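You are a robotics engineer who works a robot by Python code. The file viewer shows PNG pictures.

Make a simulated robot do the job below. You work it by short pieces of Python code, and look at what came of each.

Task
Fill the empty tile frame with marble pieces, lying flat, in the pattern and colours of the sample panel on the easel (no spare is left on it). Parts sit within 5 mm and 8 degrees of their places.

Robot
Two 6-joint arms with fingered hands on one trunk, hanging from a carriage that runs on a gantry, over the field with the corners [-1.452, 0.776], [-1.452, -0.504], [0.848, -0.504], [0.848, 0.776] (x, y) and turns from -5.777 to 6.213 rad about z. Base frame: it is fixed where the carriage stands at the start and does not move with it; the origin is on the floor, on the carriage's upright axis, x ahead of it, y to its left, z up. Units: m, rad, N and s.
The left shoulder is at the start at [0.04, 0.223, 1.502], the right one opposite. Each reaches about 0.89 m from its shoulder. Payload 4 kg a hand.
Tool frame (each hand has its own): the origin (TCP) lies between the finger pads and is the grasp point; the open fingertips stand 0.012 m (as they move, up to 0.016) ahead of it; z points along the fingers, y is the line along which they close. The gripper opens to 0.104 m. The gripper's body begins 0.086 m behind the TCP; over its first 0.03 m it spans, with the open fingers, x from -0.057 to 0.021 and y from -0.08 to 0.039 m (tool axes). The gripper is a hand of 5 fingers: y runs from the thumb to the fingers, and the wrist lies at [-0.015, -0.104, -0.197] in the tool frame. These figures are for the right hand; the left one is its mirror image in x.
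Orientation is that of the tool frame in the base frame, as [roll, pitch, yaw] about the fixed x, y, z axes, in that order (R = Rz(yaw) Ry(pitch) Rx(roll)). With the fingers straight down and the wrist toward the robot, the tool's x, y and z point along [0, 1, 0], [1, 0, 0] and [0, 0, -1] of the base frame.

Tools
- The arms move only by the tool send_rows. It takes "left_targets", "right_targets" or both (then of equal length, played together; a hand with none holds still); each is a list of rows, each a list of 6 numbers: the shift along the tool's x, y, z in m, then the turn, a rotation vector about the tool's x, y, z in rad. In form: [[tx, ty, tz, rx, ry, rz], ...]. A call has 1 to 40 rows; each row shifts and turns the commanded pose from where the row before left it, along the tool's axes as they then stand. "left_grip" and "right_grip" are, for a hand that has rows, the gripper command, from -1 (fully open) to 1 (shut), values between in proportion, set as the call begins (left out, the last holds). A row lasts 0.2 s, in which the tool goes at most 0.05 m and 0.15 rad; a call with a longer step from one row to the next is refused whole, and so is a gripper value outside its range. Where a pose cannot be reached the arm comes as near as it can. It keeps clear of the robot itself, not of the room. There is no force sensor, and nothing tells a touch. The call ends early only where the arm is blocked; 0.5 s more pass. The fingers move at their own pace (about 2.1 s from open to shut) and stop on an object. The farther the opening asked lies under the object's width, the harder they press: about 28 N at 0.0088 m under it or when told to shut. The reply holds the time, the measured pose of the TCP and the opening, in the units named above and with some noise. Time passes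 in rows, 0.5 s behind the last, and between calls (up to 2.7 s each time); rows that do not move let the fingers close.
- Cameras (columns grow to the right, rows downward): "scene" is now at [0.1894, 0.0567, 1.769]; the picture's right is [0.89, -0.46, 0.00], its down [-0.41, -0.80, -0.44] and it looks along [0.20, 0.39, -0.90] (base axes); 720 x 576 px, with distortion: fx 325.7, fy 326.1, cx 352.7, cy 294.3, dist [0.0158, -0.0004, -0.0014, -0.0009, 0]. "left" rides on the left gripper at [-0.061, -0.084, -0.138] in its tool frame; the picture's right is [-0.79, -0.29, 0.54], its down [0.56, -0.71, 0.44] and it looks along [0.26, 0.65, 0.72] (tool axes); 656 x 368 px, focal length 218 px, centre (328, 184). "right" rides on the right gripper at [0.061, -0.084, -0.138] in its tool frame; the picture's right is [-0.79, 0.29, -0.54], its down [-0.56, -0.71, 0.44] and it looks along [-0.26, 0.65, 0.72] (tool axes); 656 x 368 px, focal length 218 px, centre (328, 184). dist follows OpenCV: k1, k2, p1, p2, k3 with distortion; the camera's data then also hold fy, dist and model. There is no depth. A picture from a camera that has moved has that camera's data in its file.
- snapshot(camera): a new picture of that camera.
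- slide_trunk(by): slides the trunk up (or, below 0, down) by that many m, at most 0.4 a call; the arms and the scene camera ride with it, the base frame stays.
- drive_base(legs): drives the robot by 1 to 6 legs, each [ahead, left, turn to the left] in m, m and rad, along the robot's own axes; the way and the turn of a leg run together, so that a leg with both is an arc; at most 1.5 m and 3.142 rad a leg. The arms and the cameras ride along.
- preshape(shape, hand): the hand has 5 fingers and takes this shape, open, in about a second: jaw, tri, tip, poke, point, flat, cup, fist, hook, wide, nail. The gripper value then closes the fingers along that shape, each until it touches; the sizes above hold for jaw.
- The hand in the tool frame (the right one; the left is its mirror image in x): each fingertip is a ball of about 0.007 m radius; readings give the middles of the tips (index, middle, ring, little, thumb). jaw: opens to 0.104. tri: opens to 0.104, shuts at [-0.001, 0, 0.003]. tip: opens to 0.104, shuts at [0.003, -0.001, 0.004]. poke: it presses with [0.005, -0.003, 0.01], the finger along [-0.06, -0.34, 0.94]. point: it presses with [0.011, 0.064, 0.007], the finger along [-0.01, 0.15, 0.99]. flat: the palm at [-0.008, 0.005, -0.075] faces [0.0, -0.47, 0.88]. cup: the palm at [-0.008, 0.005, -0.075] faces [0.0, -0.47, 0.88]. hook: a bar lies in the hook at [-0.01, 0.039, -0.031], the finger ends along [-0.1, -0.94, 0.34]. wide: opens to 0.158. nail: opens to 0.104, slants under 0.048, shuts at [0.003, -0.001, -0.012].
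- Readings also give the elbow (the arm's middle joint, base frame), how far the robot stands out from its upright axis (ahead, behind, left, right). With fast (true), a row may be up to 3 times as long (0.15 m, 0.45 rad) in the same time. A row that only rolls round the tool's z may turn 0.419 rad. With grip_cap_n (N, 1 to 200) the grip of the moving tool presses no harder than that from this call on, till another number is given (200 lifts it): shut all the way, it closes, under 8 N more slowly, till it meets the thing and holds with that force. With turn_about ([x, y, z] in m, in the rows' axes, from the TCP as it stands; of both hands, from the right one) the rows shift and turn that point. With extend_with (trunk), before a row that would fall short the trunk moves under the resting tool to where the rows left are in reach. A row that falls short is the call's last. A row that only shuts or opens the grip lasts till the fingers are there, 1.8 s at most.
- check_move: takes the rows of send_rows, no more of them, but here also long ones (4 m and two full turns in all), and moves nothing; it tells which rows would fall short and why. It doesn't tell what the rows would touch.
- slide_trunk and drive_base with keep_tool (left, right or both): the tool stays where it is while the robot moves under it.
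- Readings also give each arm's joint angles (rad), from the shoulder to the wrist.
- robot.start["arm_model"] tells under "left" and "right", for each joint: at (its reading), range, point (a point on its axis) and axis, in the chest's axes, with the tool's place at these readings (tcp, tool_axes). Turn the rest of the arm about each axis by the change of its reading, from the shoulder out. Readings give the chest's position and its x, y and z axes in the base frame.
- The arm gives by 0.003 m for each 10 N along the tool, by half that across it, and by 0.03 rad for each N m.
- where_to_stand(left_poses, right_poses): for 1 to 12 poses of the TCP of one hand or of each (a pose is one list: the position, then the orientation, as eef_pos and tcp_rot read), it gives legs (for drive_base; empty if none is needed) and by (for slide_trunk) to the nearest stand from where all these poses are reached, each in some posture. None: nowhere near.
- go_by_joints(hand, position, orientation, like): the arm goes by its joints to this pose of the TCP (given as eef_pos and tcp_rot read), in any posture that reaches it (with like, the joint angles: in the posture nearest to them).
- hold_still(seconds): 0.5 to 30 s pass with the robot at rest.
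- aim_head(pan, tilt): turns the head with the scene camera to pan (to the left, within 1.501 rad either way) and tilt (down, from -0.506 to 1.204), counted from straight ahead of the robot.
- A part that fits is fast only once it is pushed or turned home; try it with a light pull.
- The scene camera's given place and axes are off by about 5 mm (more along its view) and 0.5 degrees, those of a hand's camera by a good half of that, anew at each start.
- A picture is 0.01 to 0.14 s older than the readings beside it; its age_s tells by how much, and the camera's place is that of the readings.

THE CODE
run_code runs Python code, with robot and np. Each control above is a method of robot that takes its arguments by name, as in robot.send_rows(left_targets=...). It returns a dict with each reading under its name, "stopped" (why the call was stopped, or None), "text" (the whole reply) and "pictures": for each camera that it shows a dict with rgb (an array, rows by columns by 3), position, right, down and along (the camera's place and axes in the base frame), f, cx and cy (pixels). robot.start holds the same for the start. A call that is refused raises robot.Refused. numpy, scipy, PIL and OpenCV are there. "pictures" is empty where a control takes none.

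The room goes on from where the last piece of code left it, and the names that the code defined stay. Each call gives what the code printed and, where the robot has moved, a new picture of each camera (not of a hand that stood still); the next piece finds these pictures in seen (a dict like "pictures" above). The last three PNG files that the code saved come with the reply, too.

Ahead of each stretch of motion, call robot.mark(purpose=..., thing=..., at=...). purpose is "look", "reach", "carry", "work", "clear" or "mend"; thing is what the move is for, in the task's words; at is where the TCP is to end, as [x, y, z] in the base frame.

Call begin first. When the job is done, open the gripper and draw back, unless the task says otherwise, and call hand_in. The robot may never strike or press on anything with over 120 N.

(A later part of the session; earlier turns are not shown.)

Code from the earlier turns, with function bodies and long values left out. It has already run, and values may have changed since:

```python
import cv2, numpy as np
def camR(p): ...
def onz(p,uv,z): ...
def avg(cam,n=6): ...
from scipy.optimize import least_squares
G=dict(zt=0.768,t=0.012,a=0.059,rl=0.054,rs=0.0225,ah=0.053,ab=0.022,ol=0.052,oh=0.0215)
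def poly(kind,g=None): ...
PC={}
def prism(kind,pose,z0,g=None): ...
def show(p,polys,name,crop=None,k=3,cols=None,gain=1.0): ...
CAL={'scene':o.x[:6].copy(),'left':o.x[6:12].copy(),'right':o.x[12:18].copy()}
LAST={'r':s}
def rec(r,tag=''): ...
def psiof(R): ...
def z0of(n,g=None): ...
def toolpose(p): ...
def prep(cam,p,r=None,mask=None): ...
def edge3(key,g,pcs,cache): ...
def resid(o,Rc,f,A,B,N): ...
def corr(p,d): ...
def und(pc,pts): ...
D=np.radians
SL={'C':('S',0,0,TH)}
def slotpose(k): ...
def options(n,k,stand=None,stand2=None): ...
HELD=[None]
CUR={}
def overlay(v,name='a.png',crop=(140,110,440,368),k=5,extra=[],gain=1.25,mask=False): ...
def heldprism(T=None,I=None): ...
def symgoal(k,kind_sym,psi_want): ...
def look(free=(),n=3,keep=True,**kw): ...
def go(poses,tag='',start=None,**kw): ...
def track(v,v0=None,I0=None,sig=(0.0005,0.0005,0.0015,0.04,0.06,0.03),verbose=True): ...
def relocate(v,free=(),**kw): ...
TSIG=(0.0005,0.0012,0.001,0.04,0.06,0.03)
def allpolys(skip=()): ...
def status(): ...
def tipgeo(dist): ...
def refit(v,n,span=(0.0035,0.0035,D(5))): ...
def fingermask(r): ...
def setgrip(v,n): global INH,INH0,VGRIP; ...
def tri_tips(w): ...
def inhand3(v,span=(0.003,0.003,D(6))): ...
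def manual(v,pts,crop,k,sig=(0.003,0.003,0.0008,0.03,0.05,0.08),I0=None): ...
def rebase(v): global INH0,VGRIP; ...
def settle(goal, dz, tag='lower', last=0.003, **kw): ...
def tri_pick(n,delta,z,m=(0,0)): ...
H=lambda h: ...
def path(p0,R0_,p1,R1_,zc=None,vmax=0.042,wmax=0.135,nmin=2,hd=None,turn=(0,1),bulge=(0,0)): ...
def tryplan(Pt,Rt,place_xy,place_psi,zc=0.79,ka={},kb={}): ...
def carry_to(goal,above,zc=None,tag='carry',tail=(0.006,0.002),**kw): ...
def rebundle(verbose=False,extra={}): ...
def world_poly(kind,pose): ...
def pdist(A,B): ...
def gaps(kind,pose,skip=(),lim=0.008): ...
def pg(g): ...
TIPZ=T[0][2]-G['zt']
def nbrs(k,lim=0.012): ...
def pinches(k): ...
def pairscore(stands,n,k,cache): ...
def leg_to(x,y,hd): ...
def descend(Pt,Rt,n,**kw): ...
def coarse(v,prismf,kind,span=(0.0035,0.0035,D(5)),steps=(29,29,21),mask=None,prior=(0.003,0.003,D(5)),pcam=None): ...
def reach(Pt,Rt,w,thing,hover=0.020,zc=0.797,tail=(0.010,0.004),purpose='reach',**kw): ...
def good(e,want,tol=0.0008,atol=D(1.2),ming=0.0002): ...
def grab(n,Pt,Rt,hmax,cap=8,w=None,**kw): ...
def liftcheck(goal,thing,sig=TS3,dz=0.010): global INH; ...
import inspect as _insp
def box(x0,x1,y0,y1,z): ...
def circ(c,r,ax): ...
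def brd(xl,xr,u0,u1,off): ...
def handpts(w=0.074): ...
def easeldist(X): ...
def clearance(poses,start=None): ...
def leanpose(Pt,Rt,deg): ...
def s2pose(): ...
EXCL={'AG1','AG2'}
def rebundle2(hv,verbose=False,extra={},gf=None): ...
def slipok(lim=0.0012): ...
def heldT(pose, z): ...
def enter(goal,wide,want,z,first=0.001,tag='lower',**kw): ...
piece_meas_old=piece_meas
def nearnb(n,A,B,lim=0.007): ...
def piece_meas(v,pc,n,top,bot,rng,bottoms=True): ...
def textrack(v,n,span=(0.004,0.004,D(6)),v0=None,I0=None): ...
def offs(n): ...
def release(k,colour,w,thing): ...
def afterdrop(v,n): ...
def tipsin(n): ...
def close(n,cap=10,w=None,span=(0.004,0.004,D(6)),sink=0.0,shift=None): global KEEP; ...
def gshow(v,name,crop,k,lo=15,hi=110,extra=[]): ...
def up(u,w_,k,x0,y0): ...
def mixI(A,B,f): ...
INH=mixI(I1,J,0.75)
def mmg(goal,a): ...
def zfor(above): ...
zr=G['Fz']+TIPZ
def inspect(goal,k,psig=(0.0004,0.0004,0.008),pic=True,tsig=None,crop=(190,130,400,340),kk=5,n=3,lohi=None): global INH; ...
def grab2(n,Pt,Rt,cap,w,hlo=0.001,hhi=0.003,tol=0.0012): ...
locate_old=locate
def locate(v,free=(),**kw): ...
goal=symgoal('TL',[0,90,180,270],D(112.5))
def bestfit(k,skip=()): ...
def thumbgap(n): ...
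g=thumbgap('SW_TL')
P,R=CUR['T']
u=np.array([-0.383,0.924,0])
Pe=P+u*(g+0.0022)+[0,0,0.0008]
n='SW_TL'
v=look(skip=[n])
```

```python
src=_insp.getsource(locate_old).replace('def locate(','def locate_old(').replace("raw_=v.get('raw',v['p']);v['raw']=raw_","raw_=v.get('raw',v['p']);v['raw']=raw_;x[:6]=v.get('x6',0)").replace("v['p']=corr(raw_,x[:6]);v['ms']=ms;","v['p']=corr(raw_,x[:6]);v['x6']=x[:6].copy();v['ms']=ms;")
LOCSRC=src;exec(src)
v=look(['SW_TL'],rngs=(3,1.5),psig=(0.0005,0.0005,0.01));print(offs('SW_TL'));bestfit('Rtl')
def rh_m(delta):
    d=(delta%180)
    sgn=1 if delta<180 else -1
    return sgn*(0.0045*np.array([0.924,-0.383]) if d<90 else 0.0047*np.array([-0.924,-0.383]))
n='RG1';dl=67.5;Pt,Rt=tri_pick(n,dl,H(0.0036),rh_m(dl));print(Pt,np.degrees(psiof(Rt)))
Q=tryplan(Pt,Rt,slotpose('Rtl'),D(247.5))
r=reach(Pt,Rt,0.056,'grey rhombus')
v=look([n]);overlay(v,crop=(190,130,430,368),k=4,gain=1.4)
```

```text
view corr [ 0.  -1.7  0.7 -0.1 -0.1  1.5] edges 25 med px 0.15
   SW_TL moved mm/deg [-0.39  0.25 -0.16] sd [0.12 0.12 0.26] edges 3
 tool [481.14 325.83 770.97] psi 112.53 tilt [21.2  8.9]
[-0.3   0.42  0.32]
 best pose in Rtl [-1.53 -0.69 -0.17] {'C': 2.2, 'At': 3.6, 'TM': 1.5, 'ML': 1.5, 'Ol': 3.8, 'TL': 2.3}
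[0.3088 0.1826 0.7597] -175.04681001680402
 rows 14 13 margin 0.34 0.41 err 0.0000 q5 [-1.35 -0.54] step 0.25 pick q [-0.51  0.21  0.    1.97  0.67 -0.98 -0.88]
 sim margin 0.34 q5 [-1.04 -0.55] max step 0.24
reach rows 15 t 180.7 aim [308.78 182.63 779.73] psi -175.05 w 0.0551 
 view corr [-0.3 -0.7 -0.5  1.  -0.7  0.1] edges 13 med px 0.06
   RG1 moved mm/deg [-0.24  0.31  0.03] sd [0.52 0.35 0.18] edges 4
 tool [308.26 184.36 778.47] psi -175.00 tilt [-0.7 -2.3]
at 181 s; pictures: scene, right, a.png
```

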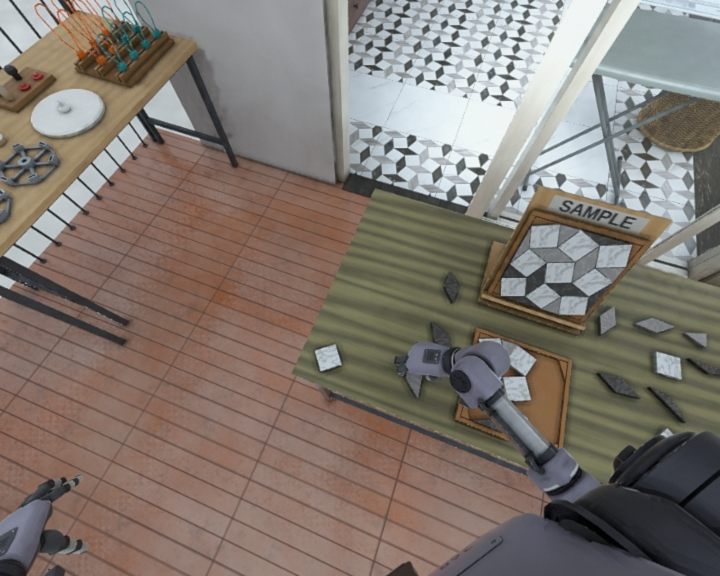

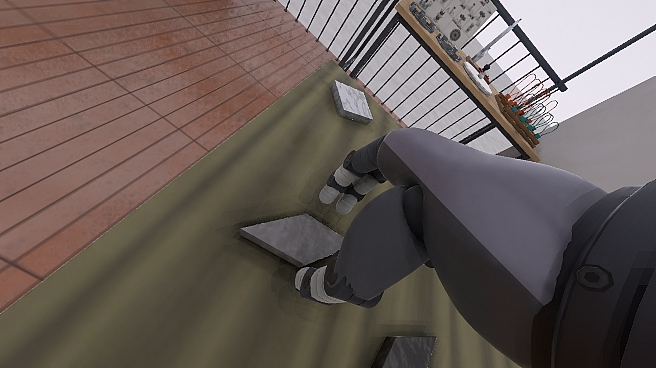

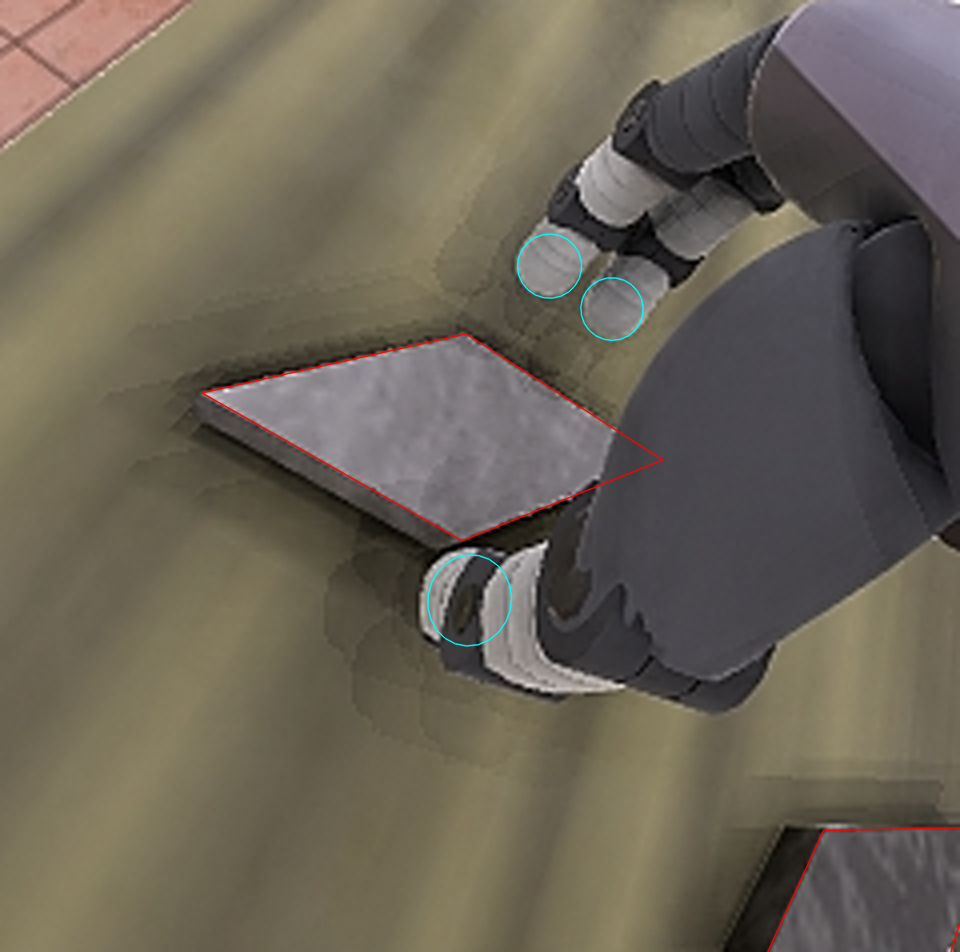

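```python
Pt,Rt=tri_pick(n,dl,H(0.0036),rh_m(dl))
v=grab2(n,Pt,Rt,10,0.029,hlo=0.0029,hhi=0.0044,tol=0.0014)
if HELD[0]:
    overlay(v,'b.png',crop=(220,160,380,310),k=7,gain=1.5,extra=heldprism())
    bf=bestfit('Rtl');goal=symgoal('Rtl',[0,180],D(247.5))+bf*[1e-3,1e-3,D(1)]
    v=liftcheck(goal,'grey rhombus, top left',sig=TSIG)
    if slipok():
        r=carry_to(goal,0.0168)
        v,e=inspect(goal,'Rtl',psig=(0.0003,0.0003,0.006),crop=(190,130,400,340),n=5);status()
```

```text
down rows 3 t 181.9 aim [308.54 182.94 759.73] psi -175.01 w 0.0551 
 view corr [ 0.4 -0.2  0.3  1.1  0.1  0.4] edges 12 med px 0.07
   RG1 moved mm/deg [ 0.02 -0.19  0.06] sd [0.26 0.24 0.16] edges 3
 tool [308.07 182.37 760.58] psi -175.11 tilt [-0.2 -1.2]
 off aim [-0.48 -0.57  0.85] tips over table 4.4
 tips [[9.3, 34.1, 12.2], [26.2, 27.8, 11.4], [-9.9, -33.8, 13.5]]
close 183.9 0.0368 [[0.008, 0.0247, 0.0023], [-0.0103, 0.0254, 0.003], [0.0001, -0.0252, 0.0026]]
 view corr [ 0.1 -0.3  0.1  0.7  0.4  0.6] edges 9 med px 0.04
 tool [308.16 181.92 760.72] psi -175.14 tilt [ 0.3 -0.9]
  coarse RG1 [-0.86 -0.29 -0.6 ] score 7.7 3
 view corr [ 0.1 -0.3  0.1  0.7  0.4  0.6] edges 11 med px 0.03
   RG1 moved mm/deg [-0.   -0.11  0.45] sd [0.49 0.39 0.26] edges 2
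 in hand [3.74 0.01 4.26] yaw 157.45
 pushed by [-0.86 -0.39 -0.15] tips [[5.5, 24.4, 14.0], [22.7, 18.1, 13.2], [-6.3, -24.7, 13.7]]
 best pose in Rtl [-1.53 -0.69 -0.17] {'C': 2.2, 'At': 3.6, 'TM': 1.5, 'ML': 1.5, 'Ol': 3.8, 'TL': 2.3}
lift rows 2 t 184.8 aim [308.15 181.93 770.71] psi -175.14 w 0.0366 
[[0.008, 0.0247, 0.0023], [-0.0103, 0.0254, 0.003], [0.0, -0.0262, 0.0036]]
 view corr [-0.9  0.   0.8 -0.2 -1.2  0.8] edges 9 med px 0.06
 tool [308.79 181.96 770.79] psi -175.09 tilt [-0.5 -2.4]
 slip [-0.21  0.18  0.68 -0.22 -0.53  0.24] sd [0.1  0.14 0.25 0.25 0.27 0.09] rms 0.14 n 2056 px shift [-0.14  0.19]
 sim margin 0.42 q5 [-1.32 -0.99] max step 0.17
carry rows 13 t 187.7 aim [518.59 282.55 785.87] psi -112.48 w 0.0278 
 view corr [ 0.2 -0.1 -0.5 -1.6  2.3  0.5] edges 41 med px 0.09
   SW_C moved mm/deg [-0.16 -0.12  0.35] sd [0.1  0.12 0.19] edges 3
   AG_At moved mm/deg [-0.14 -0.    0.23] sd [0.14 0.1  0.2 ] edges 3
   SW_TM moved mm/deg [ 0.04 -0.31 -0.06] sd [0.11 0.1  0.13] edges 4
   SW_ML moved mm/deg [ 0.07 -0.17 -0.13] sd [0.15 0.23 0.29] edges 2
   OG_Ol moved mm/deg [0. 0. 0.] sd [0.3  0.3  0.34] edges 0
   SW_TL moved mm/deg [-0.38  0.1  -0.09] sd [0.14 0.11 0.22] edges 2
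 tool [517.51 283.47 785.46] psi -112.51 tilt [11.6  1.3]
 slip [-0.06  0.98 -0.62 -0.45 -1.09 -0.02] sd [0.32 0.51 0.8  1.99 2.09 0.8 ] rms 1.45 n 1833 px shift [ 0.81 -1.19]
 held piece off goal mm/deg [-1.26  0.13  0.24] above floor 17.7 tilt deg [ 0.57 -0.09]
 gaps {'C': 2.9, 'At': 4.0, 'TM': 1.6, 'ML': 1.0, 'Ol': 2.5, 'TL': 2.1} tips over rim 15.6
   SW_C [ 0.39 -0.18  0.05]
   AG_Ab [ 1.5  -1.35 -0.05]
   SW_BM [ 0.98 -1.29 -0.42]
   AG_At [ 1.01 -1.41 -0.19]
   AD_Al [ 1.25 -0.46  1.16]
   SW_TM [-0.16 -1.69  0.88]
   SW_ML [ 0.52 -1.02 -0.17]
   OD_Ob [ 1.02 -0.16 -0.03]
   OG_Ol [-1.42 -0.55 -0.03]
   SW_TL [-0.67  0.52  0.23]
at 188 s; pictures: scene, right, b.png, a.png
```

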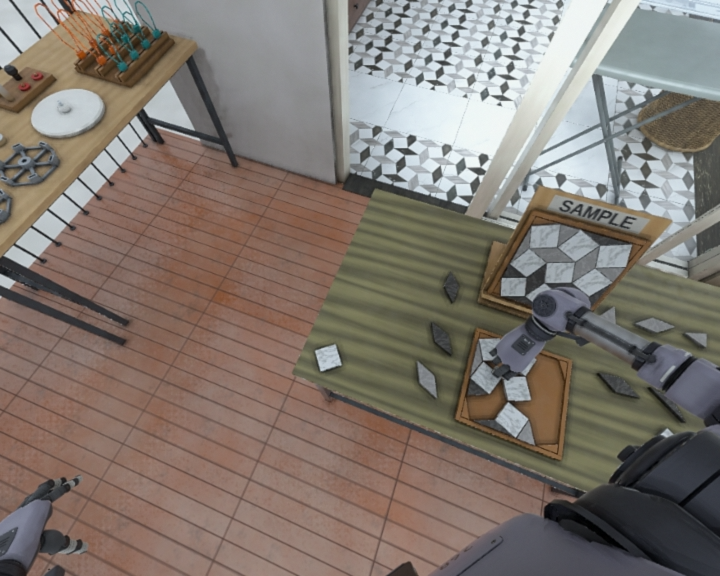

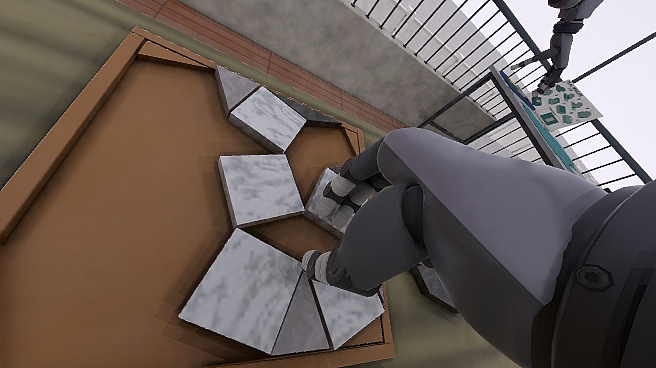

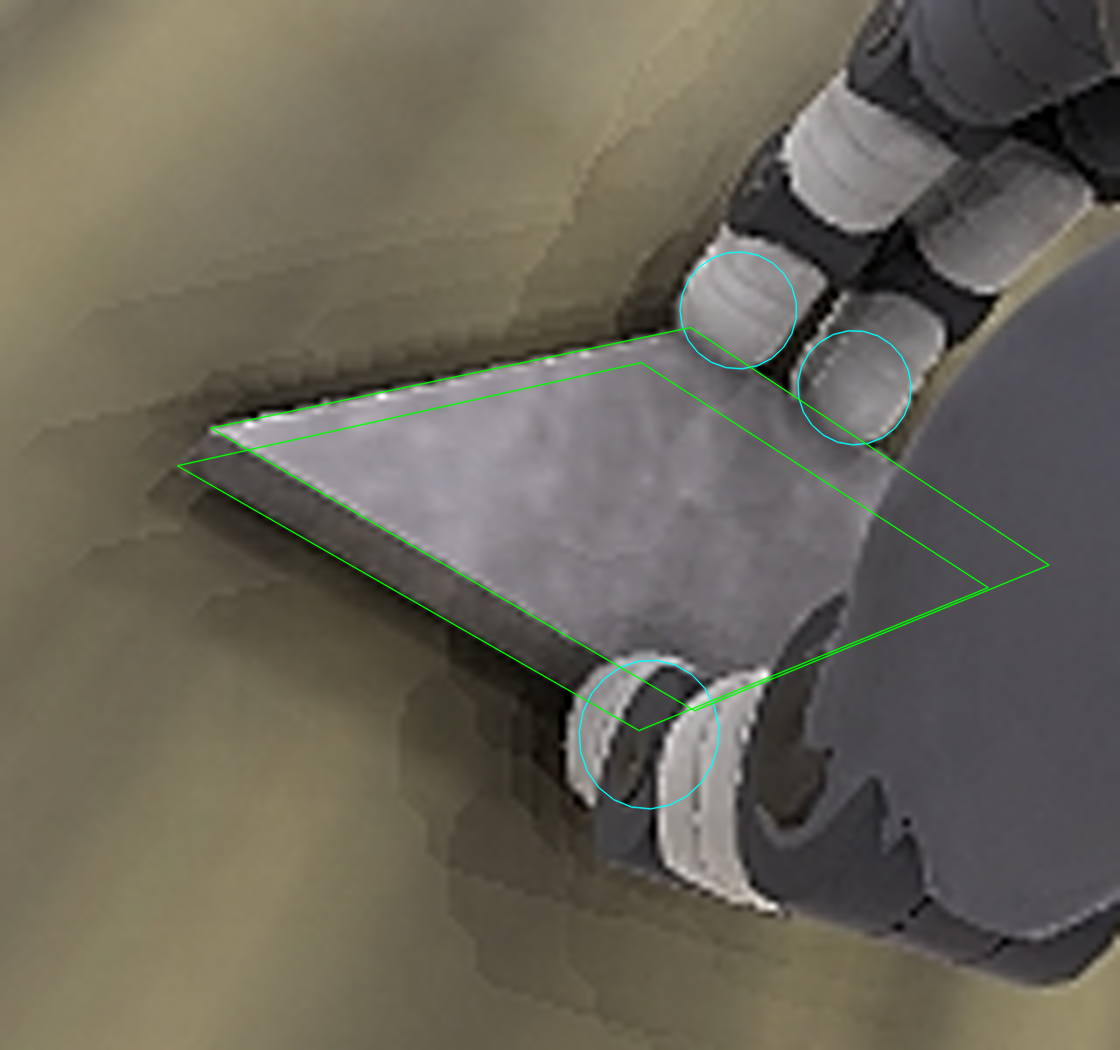

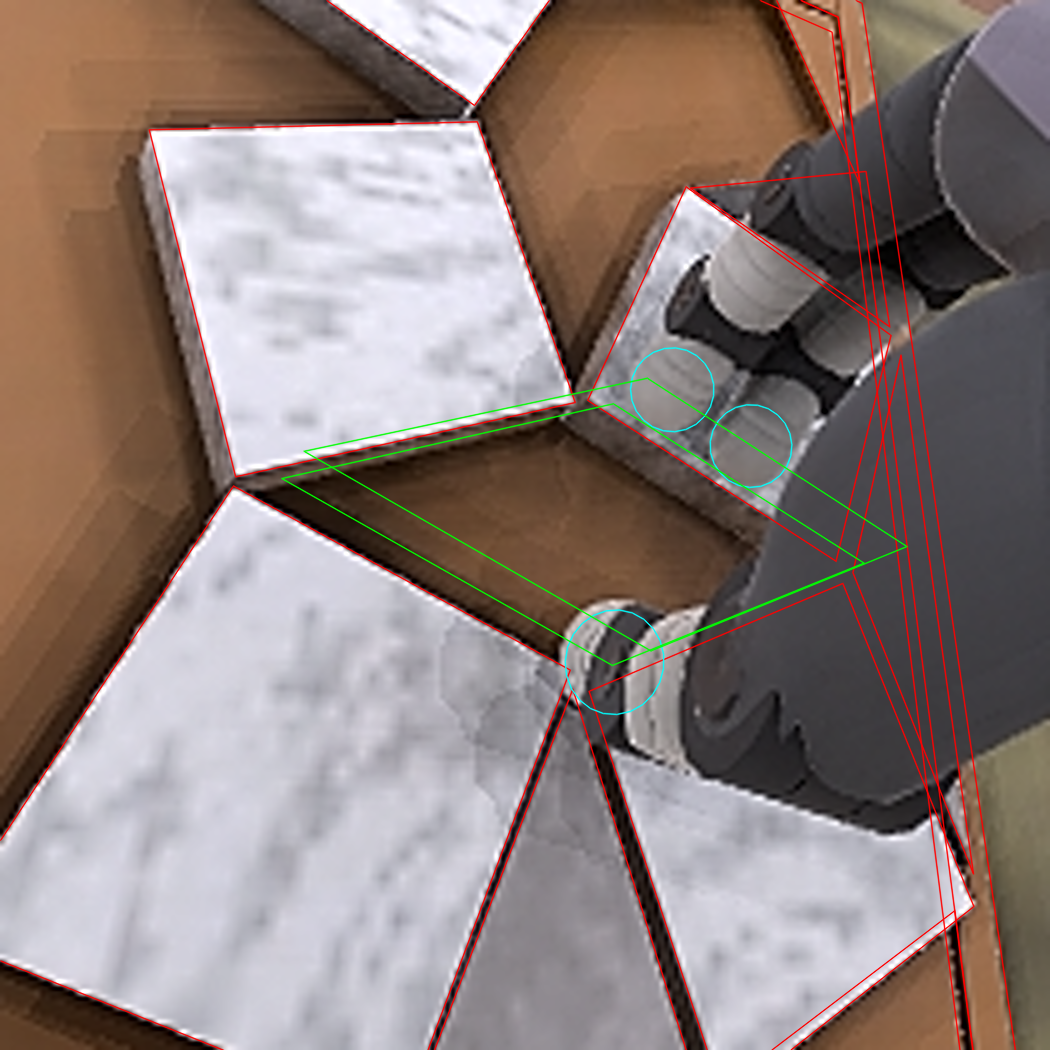

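```python
HELD[0]=None;EXCL.add('RG1');CUR['v']['held']=None
ps=avg('scene',8);pcs=corr(ps,CAL['scene'])
vs=prep('scene',ps,r=LAST['r'])
zt_=G['zt']+G['t']
a=onz(pcs,np.array([[415.,360.],[437.,398.]]),zt_);print(a)
PC['RG1']=np.array([*a.mean(0)[:2],np.arctan2(*(a[0]-a[1])[1::-1])])
def scenefit(n,ref=()):
    for rg in (3,2,1):
        top,bot=prism(n[0],PC[n],z0of(n));ms=piece_meas_old(vs,pcs,n,top,bot,rg)
        N=und(pcs,np.array([m[3]['pts'] for m in ms]));x0=PC[n].copy()
        def fun(x):
            E=np.array([edge3(m[:3],G,{n:x0+x},{}) for m in ms]);return resid(pcs['position'],camR(pcs),pcs['f'],E[:,0],E[:,1],N).ravel()
        o=least_squares(fun,np.zeros(3),x_scale=[1e-3,1e-3,0.02]);PC[n]=x0+o.x
    print(n,len(ms),np.round(PC[n]*[1e3,1e3,57.3],1),np.round(o.fun,1))
scenefit('RG1');k0=PC['S4'].copy();scenefit('S4');print('S4 map',np.round(k0*[1e3,1e3,57.3],1));PC['S4']=k0
show(pcs,allpolys(),'b.png',crop=(380,300,600,470),k=5)
```

```text
scene pos sd [0. 0. 0.] along sd [0. 0. 0.] t None
[[0.3001 0.2223 0.7565]
 [0.3805 0.1482 0.7565]]
RG1 4 [342.3 185.3 134.5] [0.2 0.2 0.2 0.1 0.1 0.2 0.2 0.2]
S4 4 [  77.1  146.1 -141.4] [0.2 0.1 0.1 0.1 0.2 0.2 0.1 0.1]
S4 map [  77.9  145.5 -141.3]
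at 188 s; pictures: b.png
```

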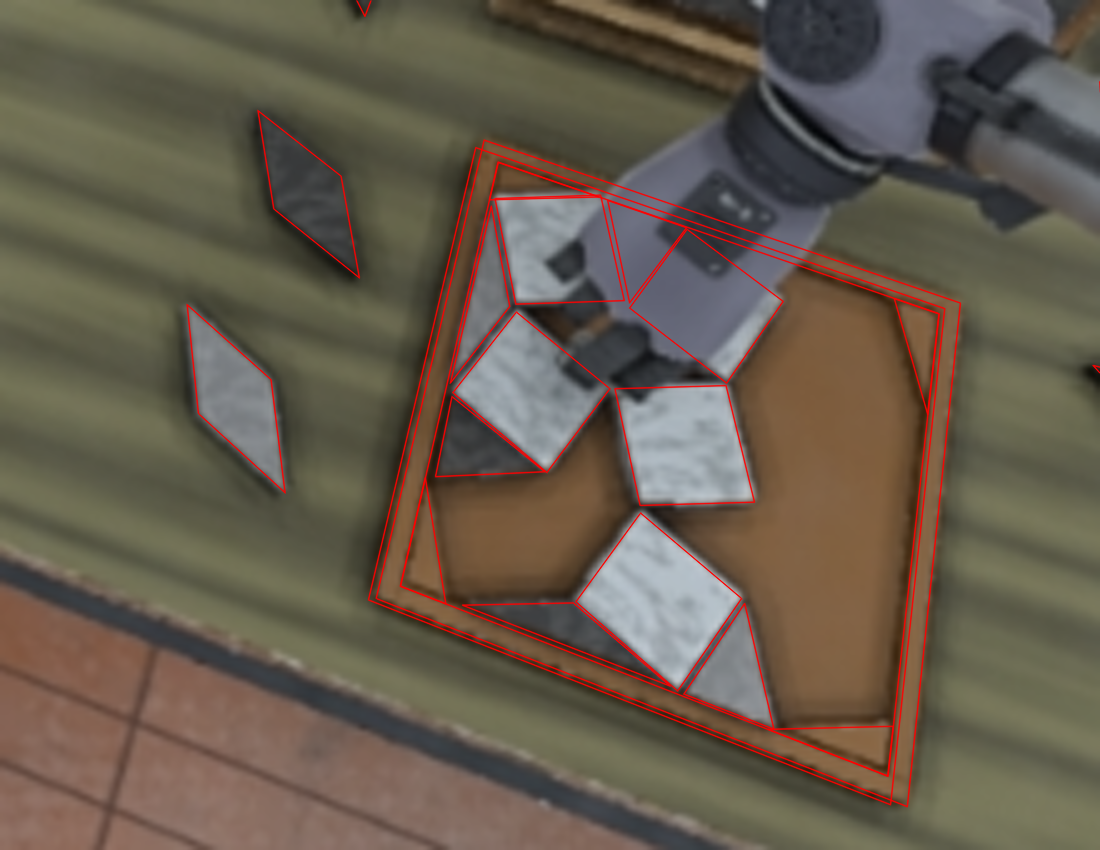

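```python
n='RG1';dl=67.5;HR=0.0022;Pt,Rt=tri_pick(n,dl,H(HR),rh_m(dl));print(Pt,np.degrees(psiof(Rt)))
Q=tryplan(Pt,Rt,slotpose('Rtl'),D(247.5))
r=reach(Pt,Rt,0.056,'grey rhombus that slipped',purpose='mend',zc=0.79,hover=0.018)
v=look([n]);Pt,Rt=tri_pick(n,dl,H(HR),rh_m(dl))
overlay(v,'b.png',crop=(190,130,430,368),k=4,gain=1.4)
```

```text
[0.3404 0.1891 0.7583] -157.97315643547543
 rows 10 11 margin 0.45 0.48 err 0.0000 q5 [-1.35 -1.07] step 0.17 pick q [-0.5   0.38  0.    1.94  0.92 -1.08 -1.15]
 sim margin 0.48 q5 [-1.3  -1.08] max step 0.16
reach rows 10 t 190.2 aim [340.39 189.09 776.33] psi -157.97 w 0.0555 
 view corr [-0.1 -0.4  0.3 -1.6  0.8  1.4] edges 11 med px 0.09
   RG1 moved mm/deg [ 0.22 -0.78 -0.08] sd [0.2  0.33 0.19] edges 3
 tool [339.88 188.01 775.53] psi -157.87 tilt [-1.8 -1.9]
at 190 s; pictures: scene, right, b.png
```

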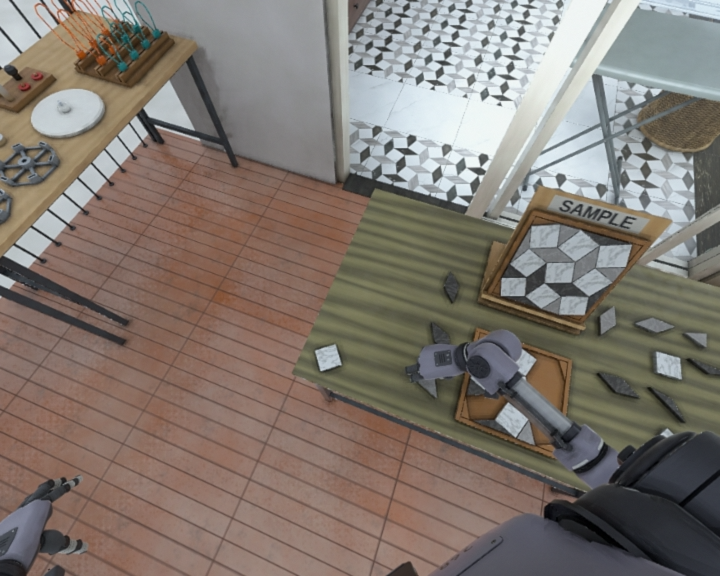

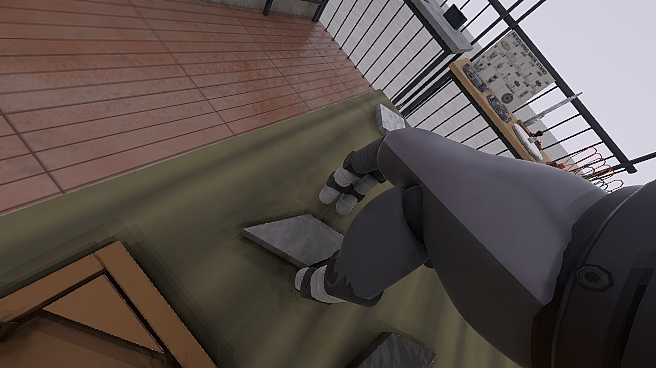

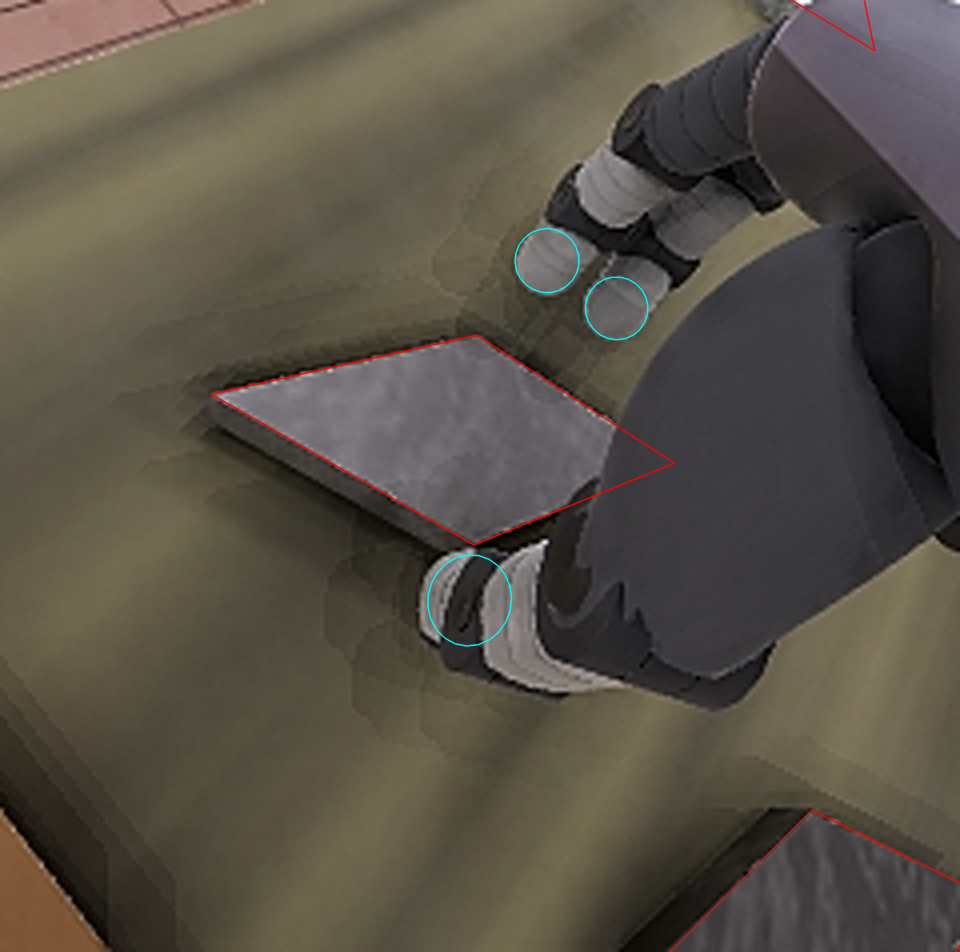

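```python
v=grab2(n,Pt,Rt,10,0.029,hlo=0.0014,hhi=0.0028,tol=0.0014)
if HELD[0] and INH['p'][2]<0.0030:
    bf=bestfit('Rtl');goal=symgoal('Rtl',[0,180],D(247.5))+bf*[1e-3,1e-3,D(1)]
    v=liftcheck(goal,'grey rhombus, top left',sig=TSIG,dz=0.007)
    r=rec(robot.hold_still(seconds=1.0),'hold');v=look();INH=track(v);print(r['right_grip_width'])
overlay(v,crop=(220,160,380,310),k=7,gain=1.5,extra=heldprism())
```

```text
down rows 3 t 191.1 aim [340.62 188.3  758.33] psi -158.05 w 0.0555 
 view corr [ 0.6 -0.8  0.7 -0.7  0.5 -0.8] edges 12 med px 0.09
   RG1 moved mm/deg [-0.06 -0.01  0.04] sd [0.17 0.22 0.16] edges 3
 tool [341.9  188.13 759.42] psi -157.92 tilt [-1.8 -2.7]
 off aim [ 1.28 -0.17  1.1 ] tips over table 3.3
 tips [[7.5, 33.7, 11.4], [25.7, 26.4, 11.2], [-10.7, -35.3, 12.3]]
close 192.7 0.0373 [[0.0078, 0.0246, 0.0024], [-0.0106, 0.0247, 0.0029], [0.0, -0.0257, 0.003]]
 view corr [-0.4 -0.   0.8 -0.9 -0.4  0.8] edges 10 med px 0.06
 tool [342.06 188.16 757.5 ] psi -157.91 tilt [-0.7 -0.7]
  coarse RG1 [ 0.86  0.29 -0.6 ] score 7.9 3
 view corr [-0.4 -0.   0.8 -0.9 -0.4  0.8] edges 12 med px 0.04
   RG1 moved mm/deg [ 0.09 -0.03  0.18] sd [0.2  0.31 0.25] edges 2
 in hand [ 3.64 -0.03  1.05] yaw 158.02
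 pushed by [ 0.95  0.25 -0.42] tips [[5.4, 24.4, 10.7], [22.5, 17.6, 10.2], [-6.2, -25.2, 10.0]]
 best pose in Rtl [-2.04 -0.7  -0.3 ] {'C': 2.2, 'At': 3.8, 'TM': 1.5, 'ML': 1.5, 'Ol': 3.3, 'TL': 2.2}
lift rows 2 t 193.6 aim [342.06 188.16 764.51] psi -157.91 w 0.0373 
[[0.0078, 0.0246, 0.0024], [-0.0106, 0.0247, 0.0029], [0.0, -0.0257, 0.003]]
 view corr [-0.6 -0.1 -0.1 -1.9  0.4  1.1] edges 9 med px 0.10
 tool [341.98 189.33 763.97] psi -157.87 tilt [-0.7 -1.8]
 slip [-0.03  0.02  0.02  0.46 -0.32  0.03] sd [0.09 0.13 0.21 0.24 0.25 0.09] rms 0.14 n 1944 px shift [0.01 0.01]
 view corr [ 0.1 -0.9  1.9 -1.7  0.4  1. ] edges 9 med px 0.13
 tool [342.21 189.34 764.47] psi -157.86 tilt [-1.4 -1. ]
 slip [ 0.05 -0.09 -0.18  0.48 -0.22 -0.01] sd [0.09 0.13 0.22 0.25 0.25 0.09] rms 0.14 n 1944 px shift [0.01 0.01]
0.0373
at 195 s; pictures: scene, right, a.png
```

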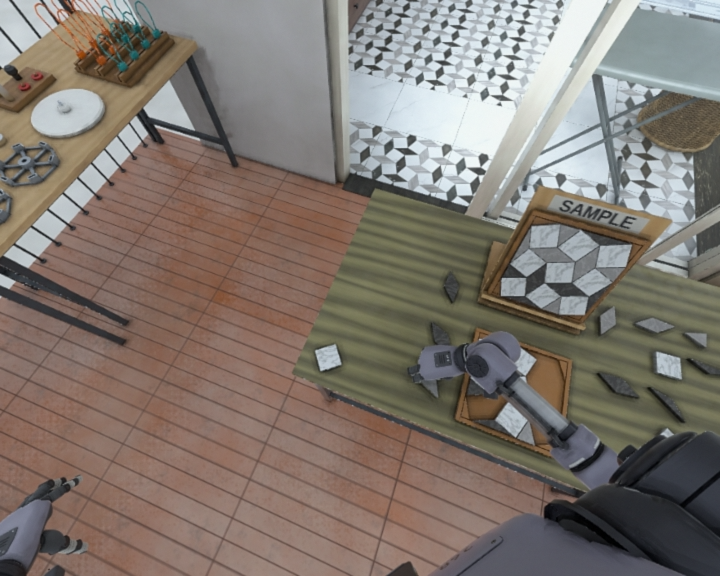

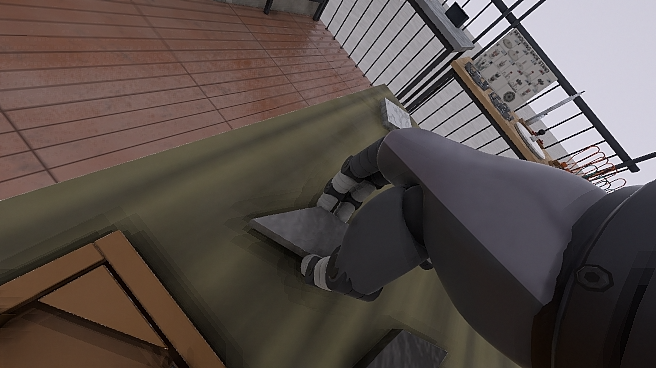

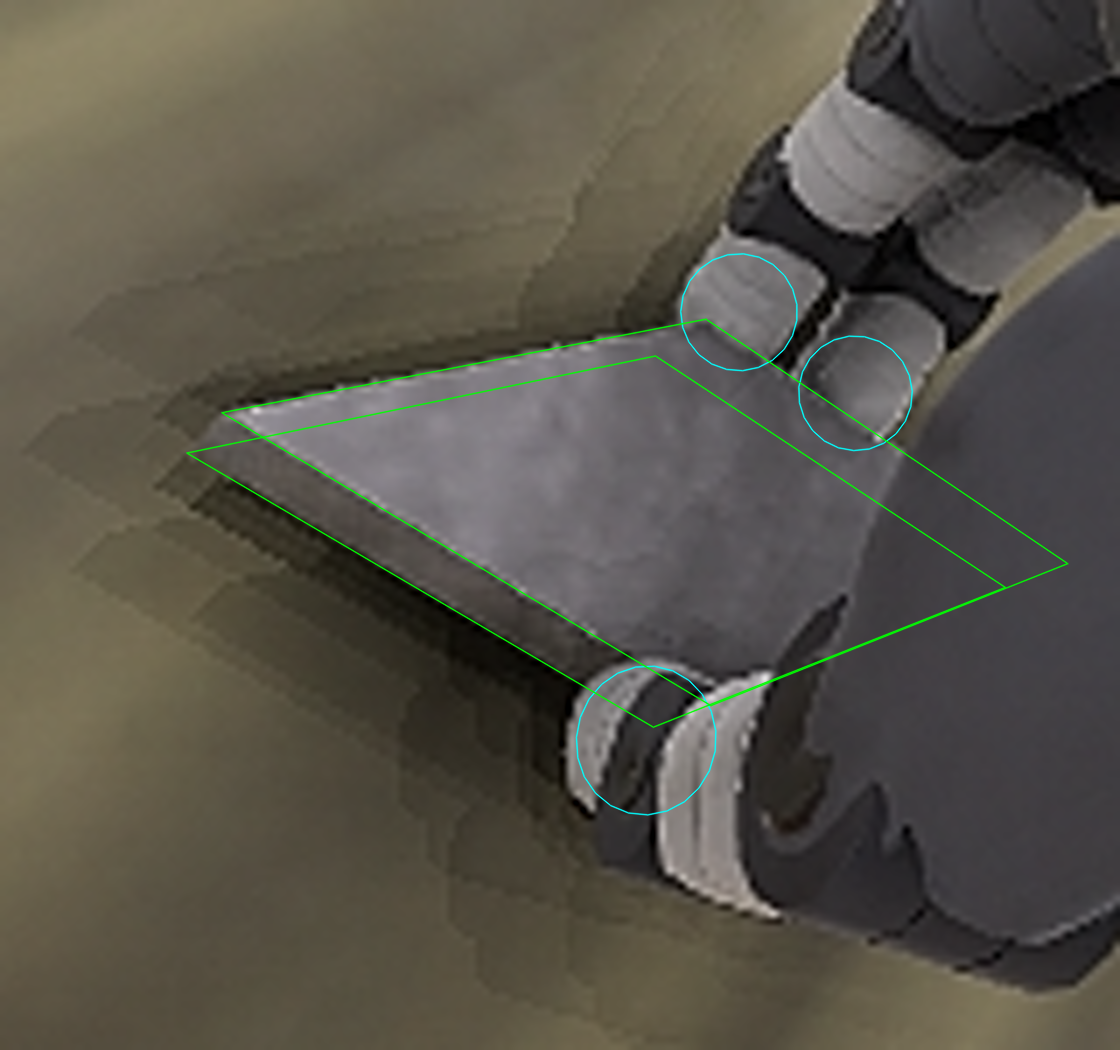

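```python
def bestfit(k,skip=(),pen=0.06):
    from scipy.optimize import minimize
    sp=slotpose(k)
    def sm(x):
        g=np.array(list(gaps(SL[k][0],sp+x*[1e-3,1e-3,D(1)],skip=skip).values()))*1000;return 0.5*np.log(np.exp(-g/0.5).sum())+pen*0.5*(x[:2]**2).sum()
    o=minimize(sm,np.zeros(3),method='Nelder-Mead',options=dict(initial_simplex=np.r_[np.zeros((1,3)),np.eye(3)*0.7],xatol=0.02,fatol=0.001))
    print(' best pose in',k,np.round(o.x,2),pg(gaps(SL[k][0],sp+o.x*[1e-3,1e-3,D(1)],skip=skip)));return o.x
bf=bestfit('Rtl');g0=symgoal('Rtl',[0,180],D(247.5));goal=mmg(g0,bf)
r=carry_to(goal,0.0165)
v,e=inspect(goal,'Rtl',psig=(0.0003,0.0003,0.006),crop=(190,130,400,340),n=5);bf=bestfit('Rtl');print(LAST['r']['right_grip_width'])
```

```text
best pose in Rtl [-1.59 -0.79 -0.3 ] {'C': 1.9, 'At': 3.7, 'TM': 1.4, 'ML': 1.6, 'Ol': 3.7, 'TL': 2.5}
 sim margin 0.47 q5 [-1.35 -1.07] max step 0.17
carry rows 11 t 197.2 aim [518.31 282.22 781.53] psi -112.29 w 0.0369 
 view corr [ 0.5 -0.2 -1.3  1.3  0.5 -0. ] edges 40 med px 0.10
   SW_C moved mm/deg [-0.01 -0.11  0.07] sd [0.09 0.12 0.19] edges 3
   AG_At moved mm/deg [-0.07 -0.15  0.05] sd [0.14 0.1  0.2 ] edges 3
   SW_TM moved mm/deg [ 0.12 -0.16 -0.04] sd [0.11 0.1  0.13] edges 4
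   SW_ML moved mm/deg [ 0.04 -0.02  0.11] sd [0.17 0.28 0.32] edges 1
   OG_Ol moved mm/deg [-0.08 -0.03  0.08] sd [0.24 0.29 0.3 ] edges 1
   SW_TL moved mm/deg [-0.08 -0.18  0.02] sd [0.14 0.12 0.21] edges 2
 tool [518.32 280.37 783.24] psi -112.38 tilt [ 3.7 -7. ]
 slip [ 0.08  0.02 -0.    0.78 -0.81 -0.04] sd [0.21 0.31 0.51 0.72 0.73 0.28] rms 0.46 n 1944 px shift [-0.13 -0.03]
 held piece off goal mm/deg [-0.   -1.97 -0.05] above floor 18.0 tilt deg [ 0.24 -0.68]
 gaps {'C': 0.1, 'At': 5.4, 'TM': 3.1, 'ML': -0.3, 'Ol': 4.2, 'TL': 4.1} tips over rim 13.4
 best pose in Rtl [-1.49 -0.86 -0.19] {'C': 2.0, 'At': 3.6, 'TM': 1.3, 'ML': 1.5, 'Ol': 3.9, 'TL': 2.6}
0.0369
at 197 s; pictures: scene, right, a.png
```

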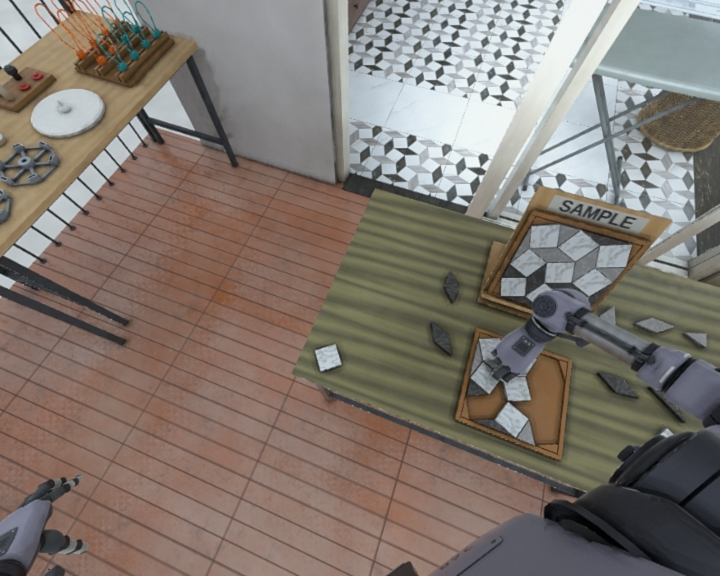

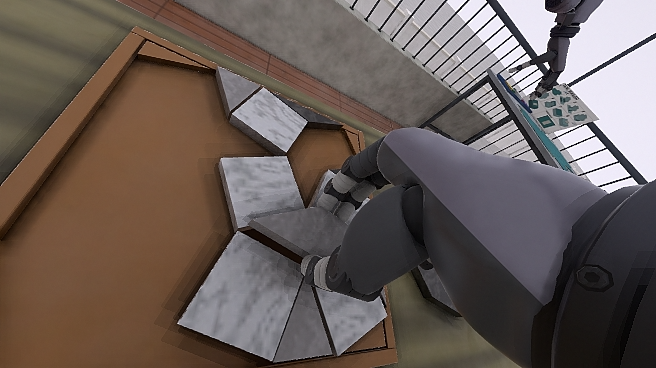

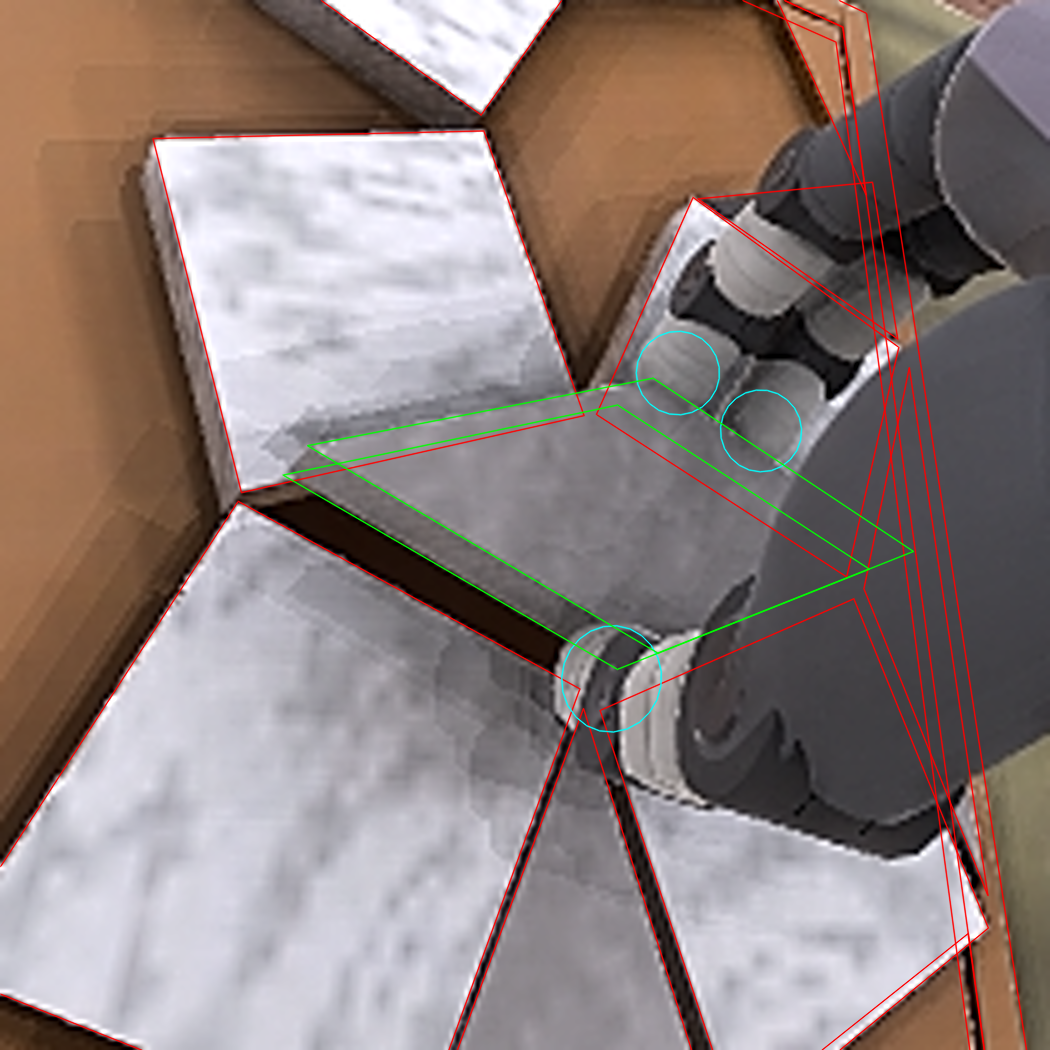

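```python
goal=mmg(g0,bf);ztile=G['Ff']+G['t']+TIPZ
r=go([heldT(mmg(goal,(0,-0.1)),ztile+0.004),heldT(mmg(goal,(0,-0.1)),ztile+0.0002)],'lower')
v,e=inspect(goal,'Rtl',psig=(0.0002,0.0002,0.004),crop=(220,160,380,310),kk=7,n=5);print(LAST['r']['right_grip_width'],'tips over tiles %.1f'%((CUR['T'][0][2]-ztile)*1000))
```

```text
lower rows 2 t 197.9 aim [518.42 282.16 776.05] psi -112.22 w 0.0369 
 view corr [-0.1 -0.2  0.6 -1.3  0.7 -0.9] edges 39 med px 0.09
   SW_C moved mm/deg [ 0.03 -0.11  0.02] sd [0.08 0.11 0.16] edges 3
   AG_At moved mm/deg [0.   0.01 0.01] sd [0.11 0.08 0.17] edges 3
   SW_TM moved mm/deg [0.02 0.13 0.04] sd [0.09 0.09 0.12] edges 3
   SW_ML moved mm/deg [ 0.02 -0.01 -0.02] sd [0.13 0.19 0.22] edges 1
   OG_Ol moved mm/deg [-0.03 -0.01  0.02] sd [0.18 0.2  0.21] edges 1
   SW_TL moved mm/deg [ 0.01  0.   -0.01] sd [0.12 0.1  0.17] edges 3
 tool [518.46 283.81 776.37] psi -112.38 tilt [ 4.  -6.4]
 slip [ 0.14  0.22 -0.21  0.53 -0.61  0.07] sd [0.21 0.31 0.52 0.72 0.72 0.27] rms 0.46 n 1944 px shift [ 0.05 -0.4 ]
 held piece off goal mm/deg [-0.    1.34 -0.28] above floor 11.4 tilt deg [ 0.14 -0.41]
 gaps {'C': 3.1, 'At': 2.4, 'TM': 0.2, 'ML': 2.7, 'Ol': 4.2, 'TL': 1.1} tips over rim 6.5
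0.0369 tips over tiles 0.5
at 198 s; pictures: scene, right, a.png
```

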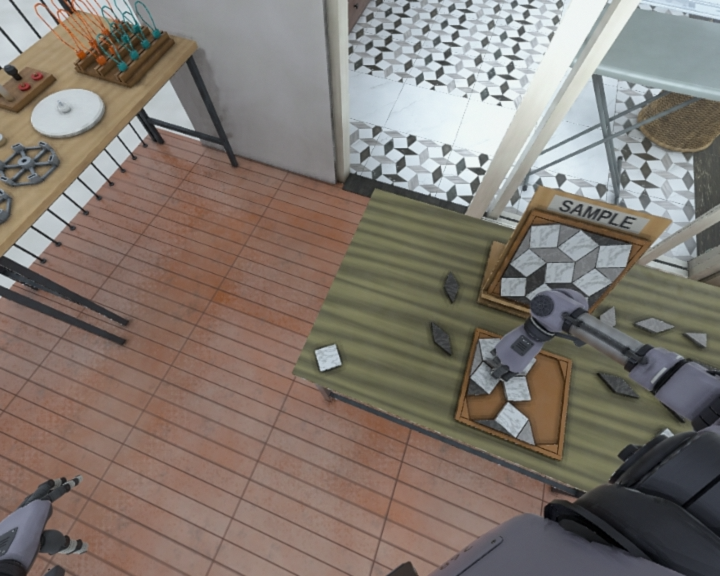

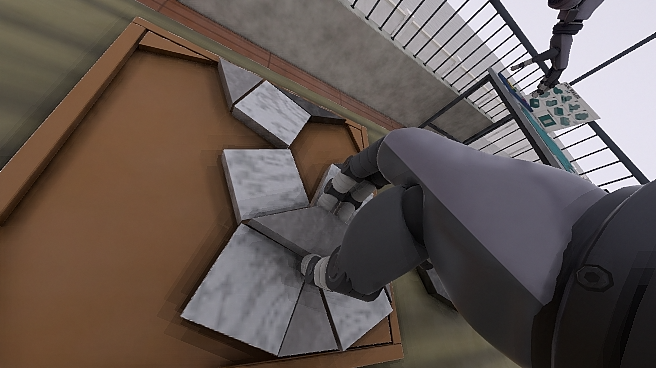

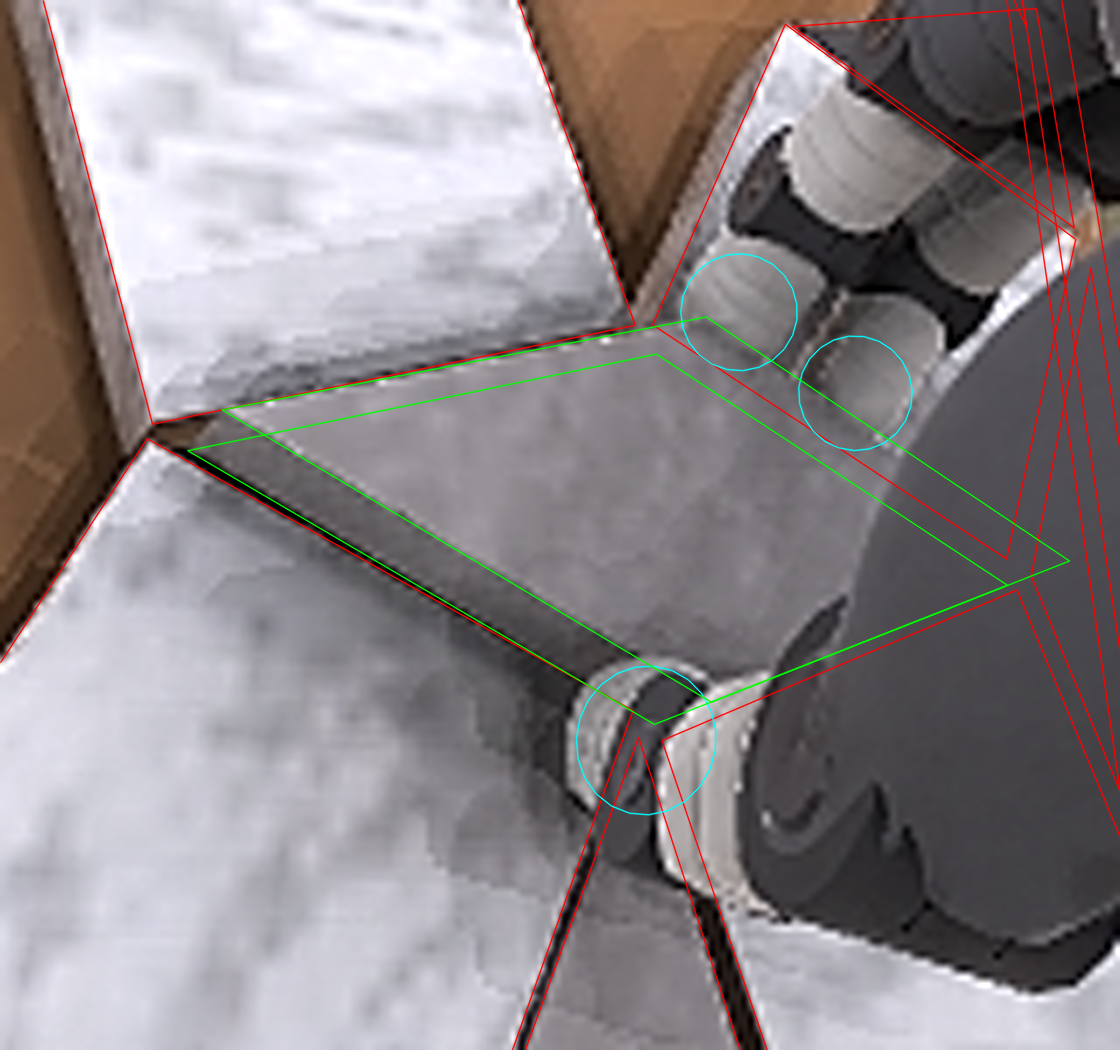

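```python
r=go([heldT(mmg(goal,(0,0.25)),CUR['T'][0][2]-0.0005)],'lower')
v,e=inspect(goal,'Rtl',psig=(0.0002,0.0002,0.004),crop=(220,160,380,310),kk=7,n=5);print(LAST['r']['right_grip_width'],'tips over tiles %.1f'%((CUR['T'][0][2]-ztile)*1000))
```

```text
lower rows 1 t 198.5 aim [518.45 282.7  775.87] psi -112.11 w 0.0374 
 view corr [-0.3 -0.2 -0.4  0.6  1.3  0.4] edges 39 med px 0.12
   SW_C moved mm/deg [-0.05  0.1   0.07] sd [0.09 0.11 0.16] edges 3
   AG_At moved mm/deg [-0.    0.02 -0.04] sd [0.11 0.08 0.17] edges 3
   SW_TM moved mm/deg [-0.05 -0.13  0.02] sd [0.09 0.09 0.12] edges 3
   SW_ML moved mm/deg [ 0.04 -0.02 -0.  ] sd [0.13 0.19 0.22] edges 1
   OG_Ol moved mm/deg [-0.01 -0.    0.01] sd [0.18 0.2  0.21] edges 1
   SW_TL moved mm/deg [-0.04  0.03  0.01] sd [0.12 0.1  0.17] edges 3
 tool [518.43 283.43 776.33] psi -112.41 tilt [ 5.3 -3. ]
 slip [ 0.14  0.03 -0.4   0.68 -0.6   0.01] sd [0.21 0.31 0.52 0.74 0.73 0.28] rms 0.47 n 1944 px shift [ 0.09 -0.26]
 held piece off goal mm/deg [ 0.04  1.13 -0.25] above floor 11.5 tilt deg [-0.01 -0.74]
 gaps {'C': 2.8, 'At': 2.6, 'TM': 0.2, 'ML': 2.5, 'Ol': 4.2, 'TL': 1.4} tips over rim 6.5
0.0374 tips over tiles 0.5
at 198 s; pictures: scene, a.png
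```

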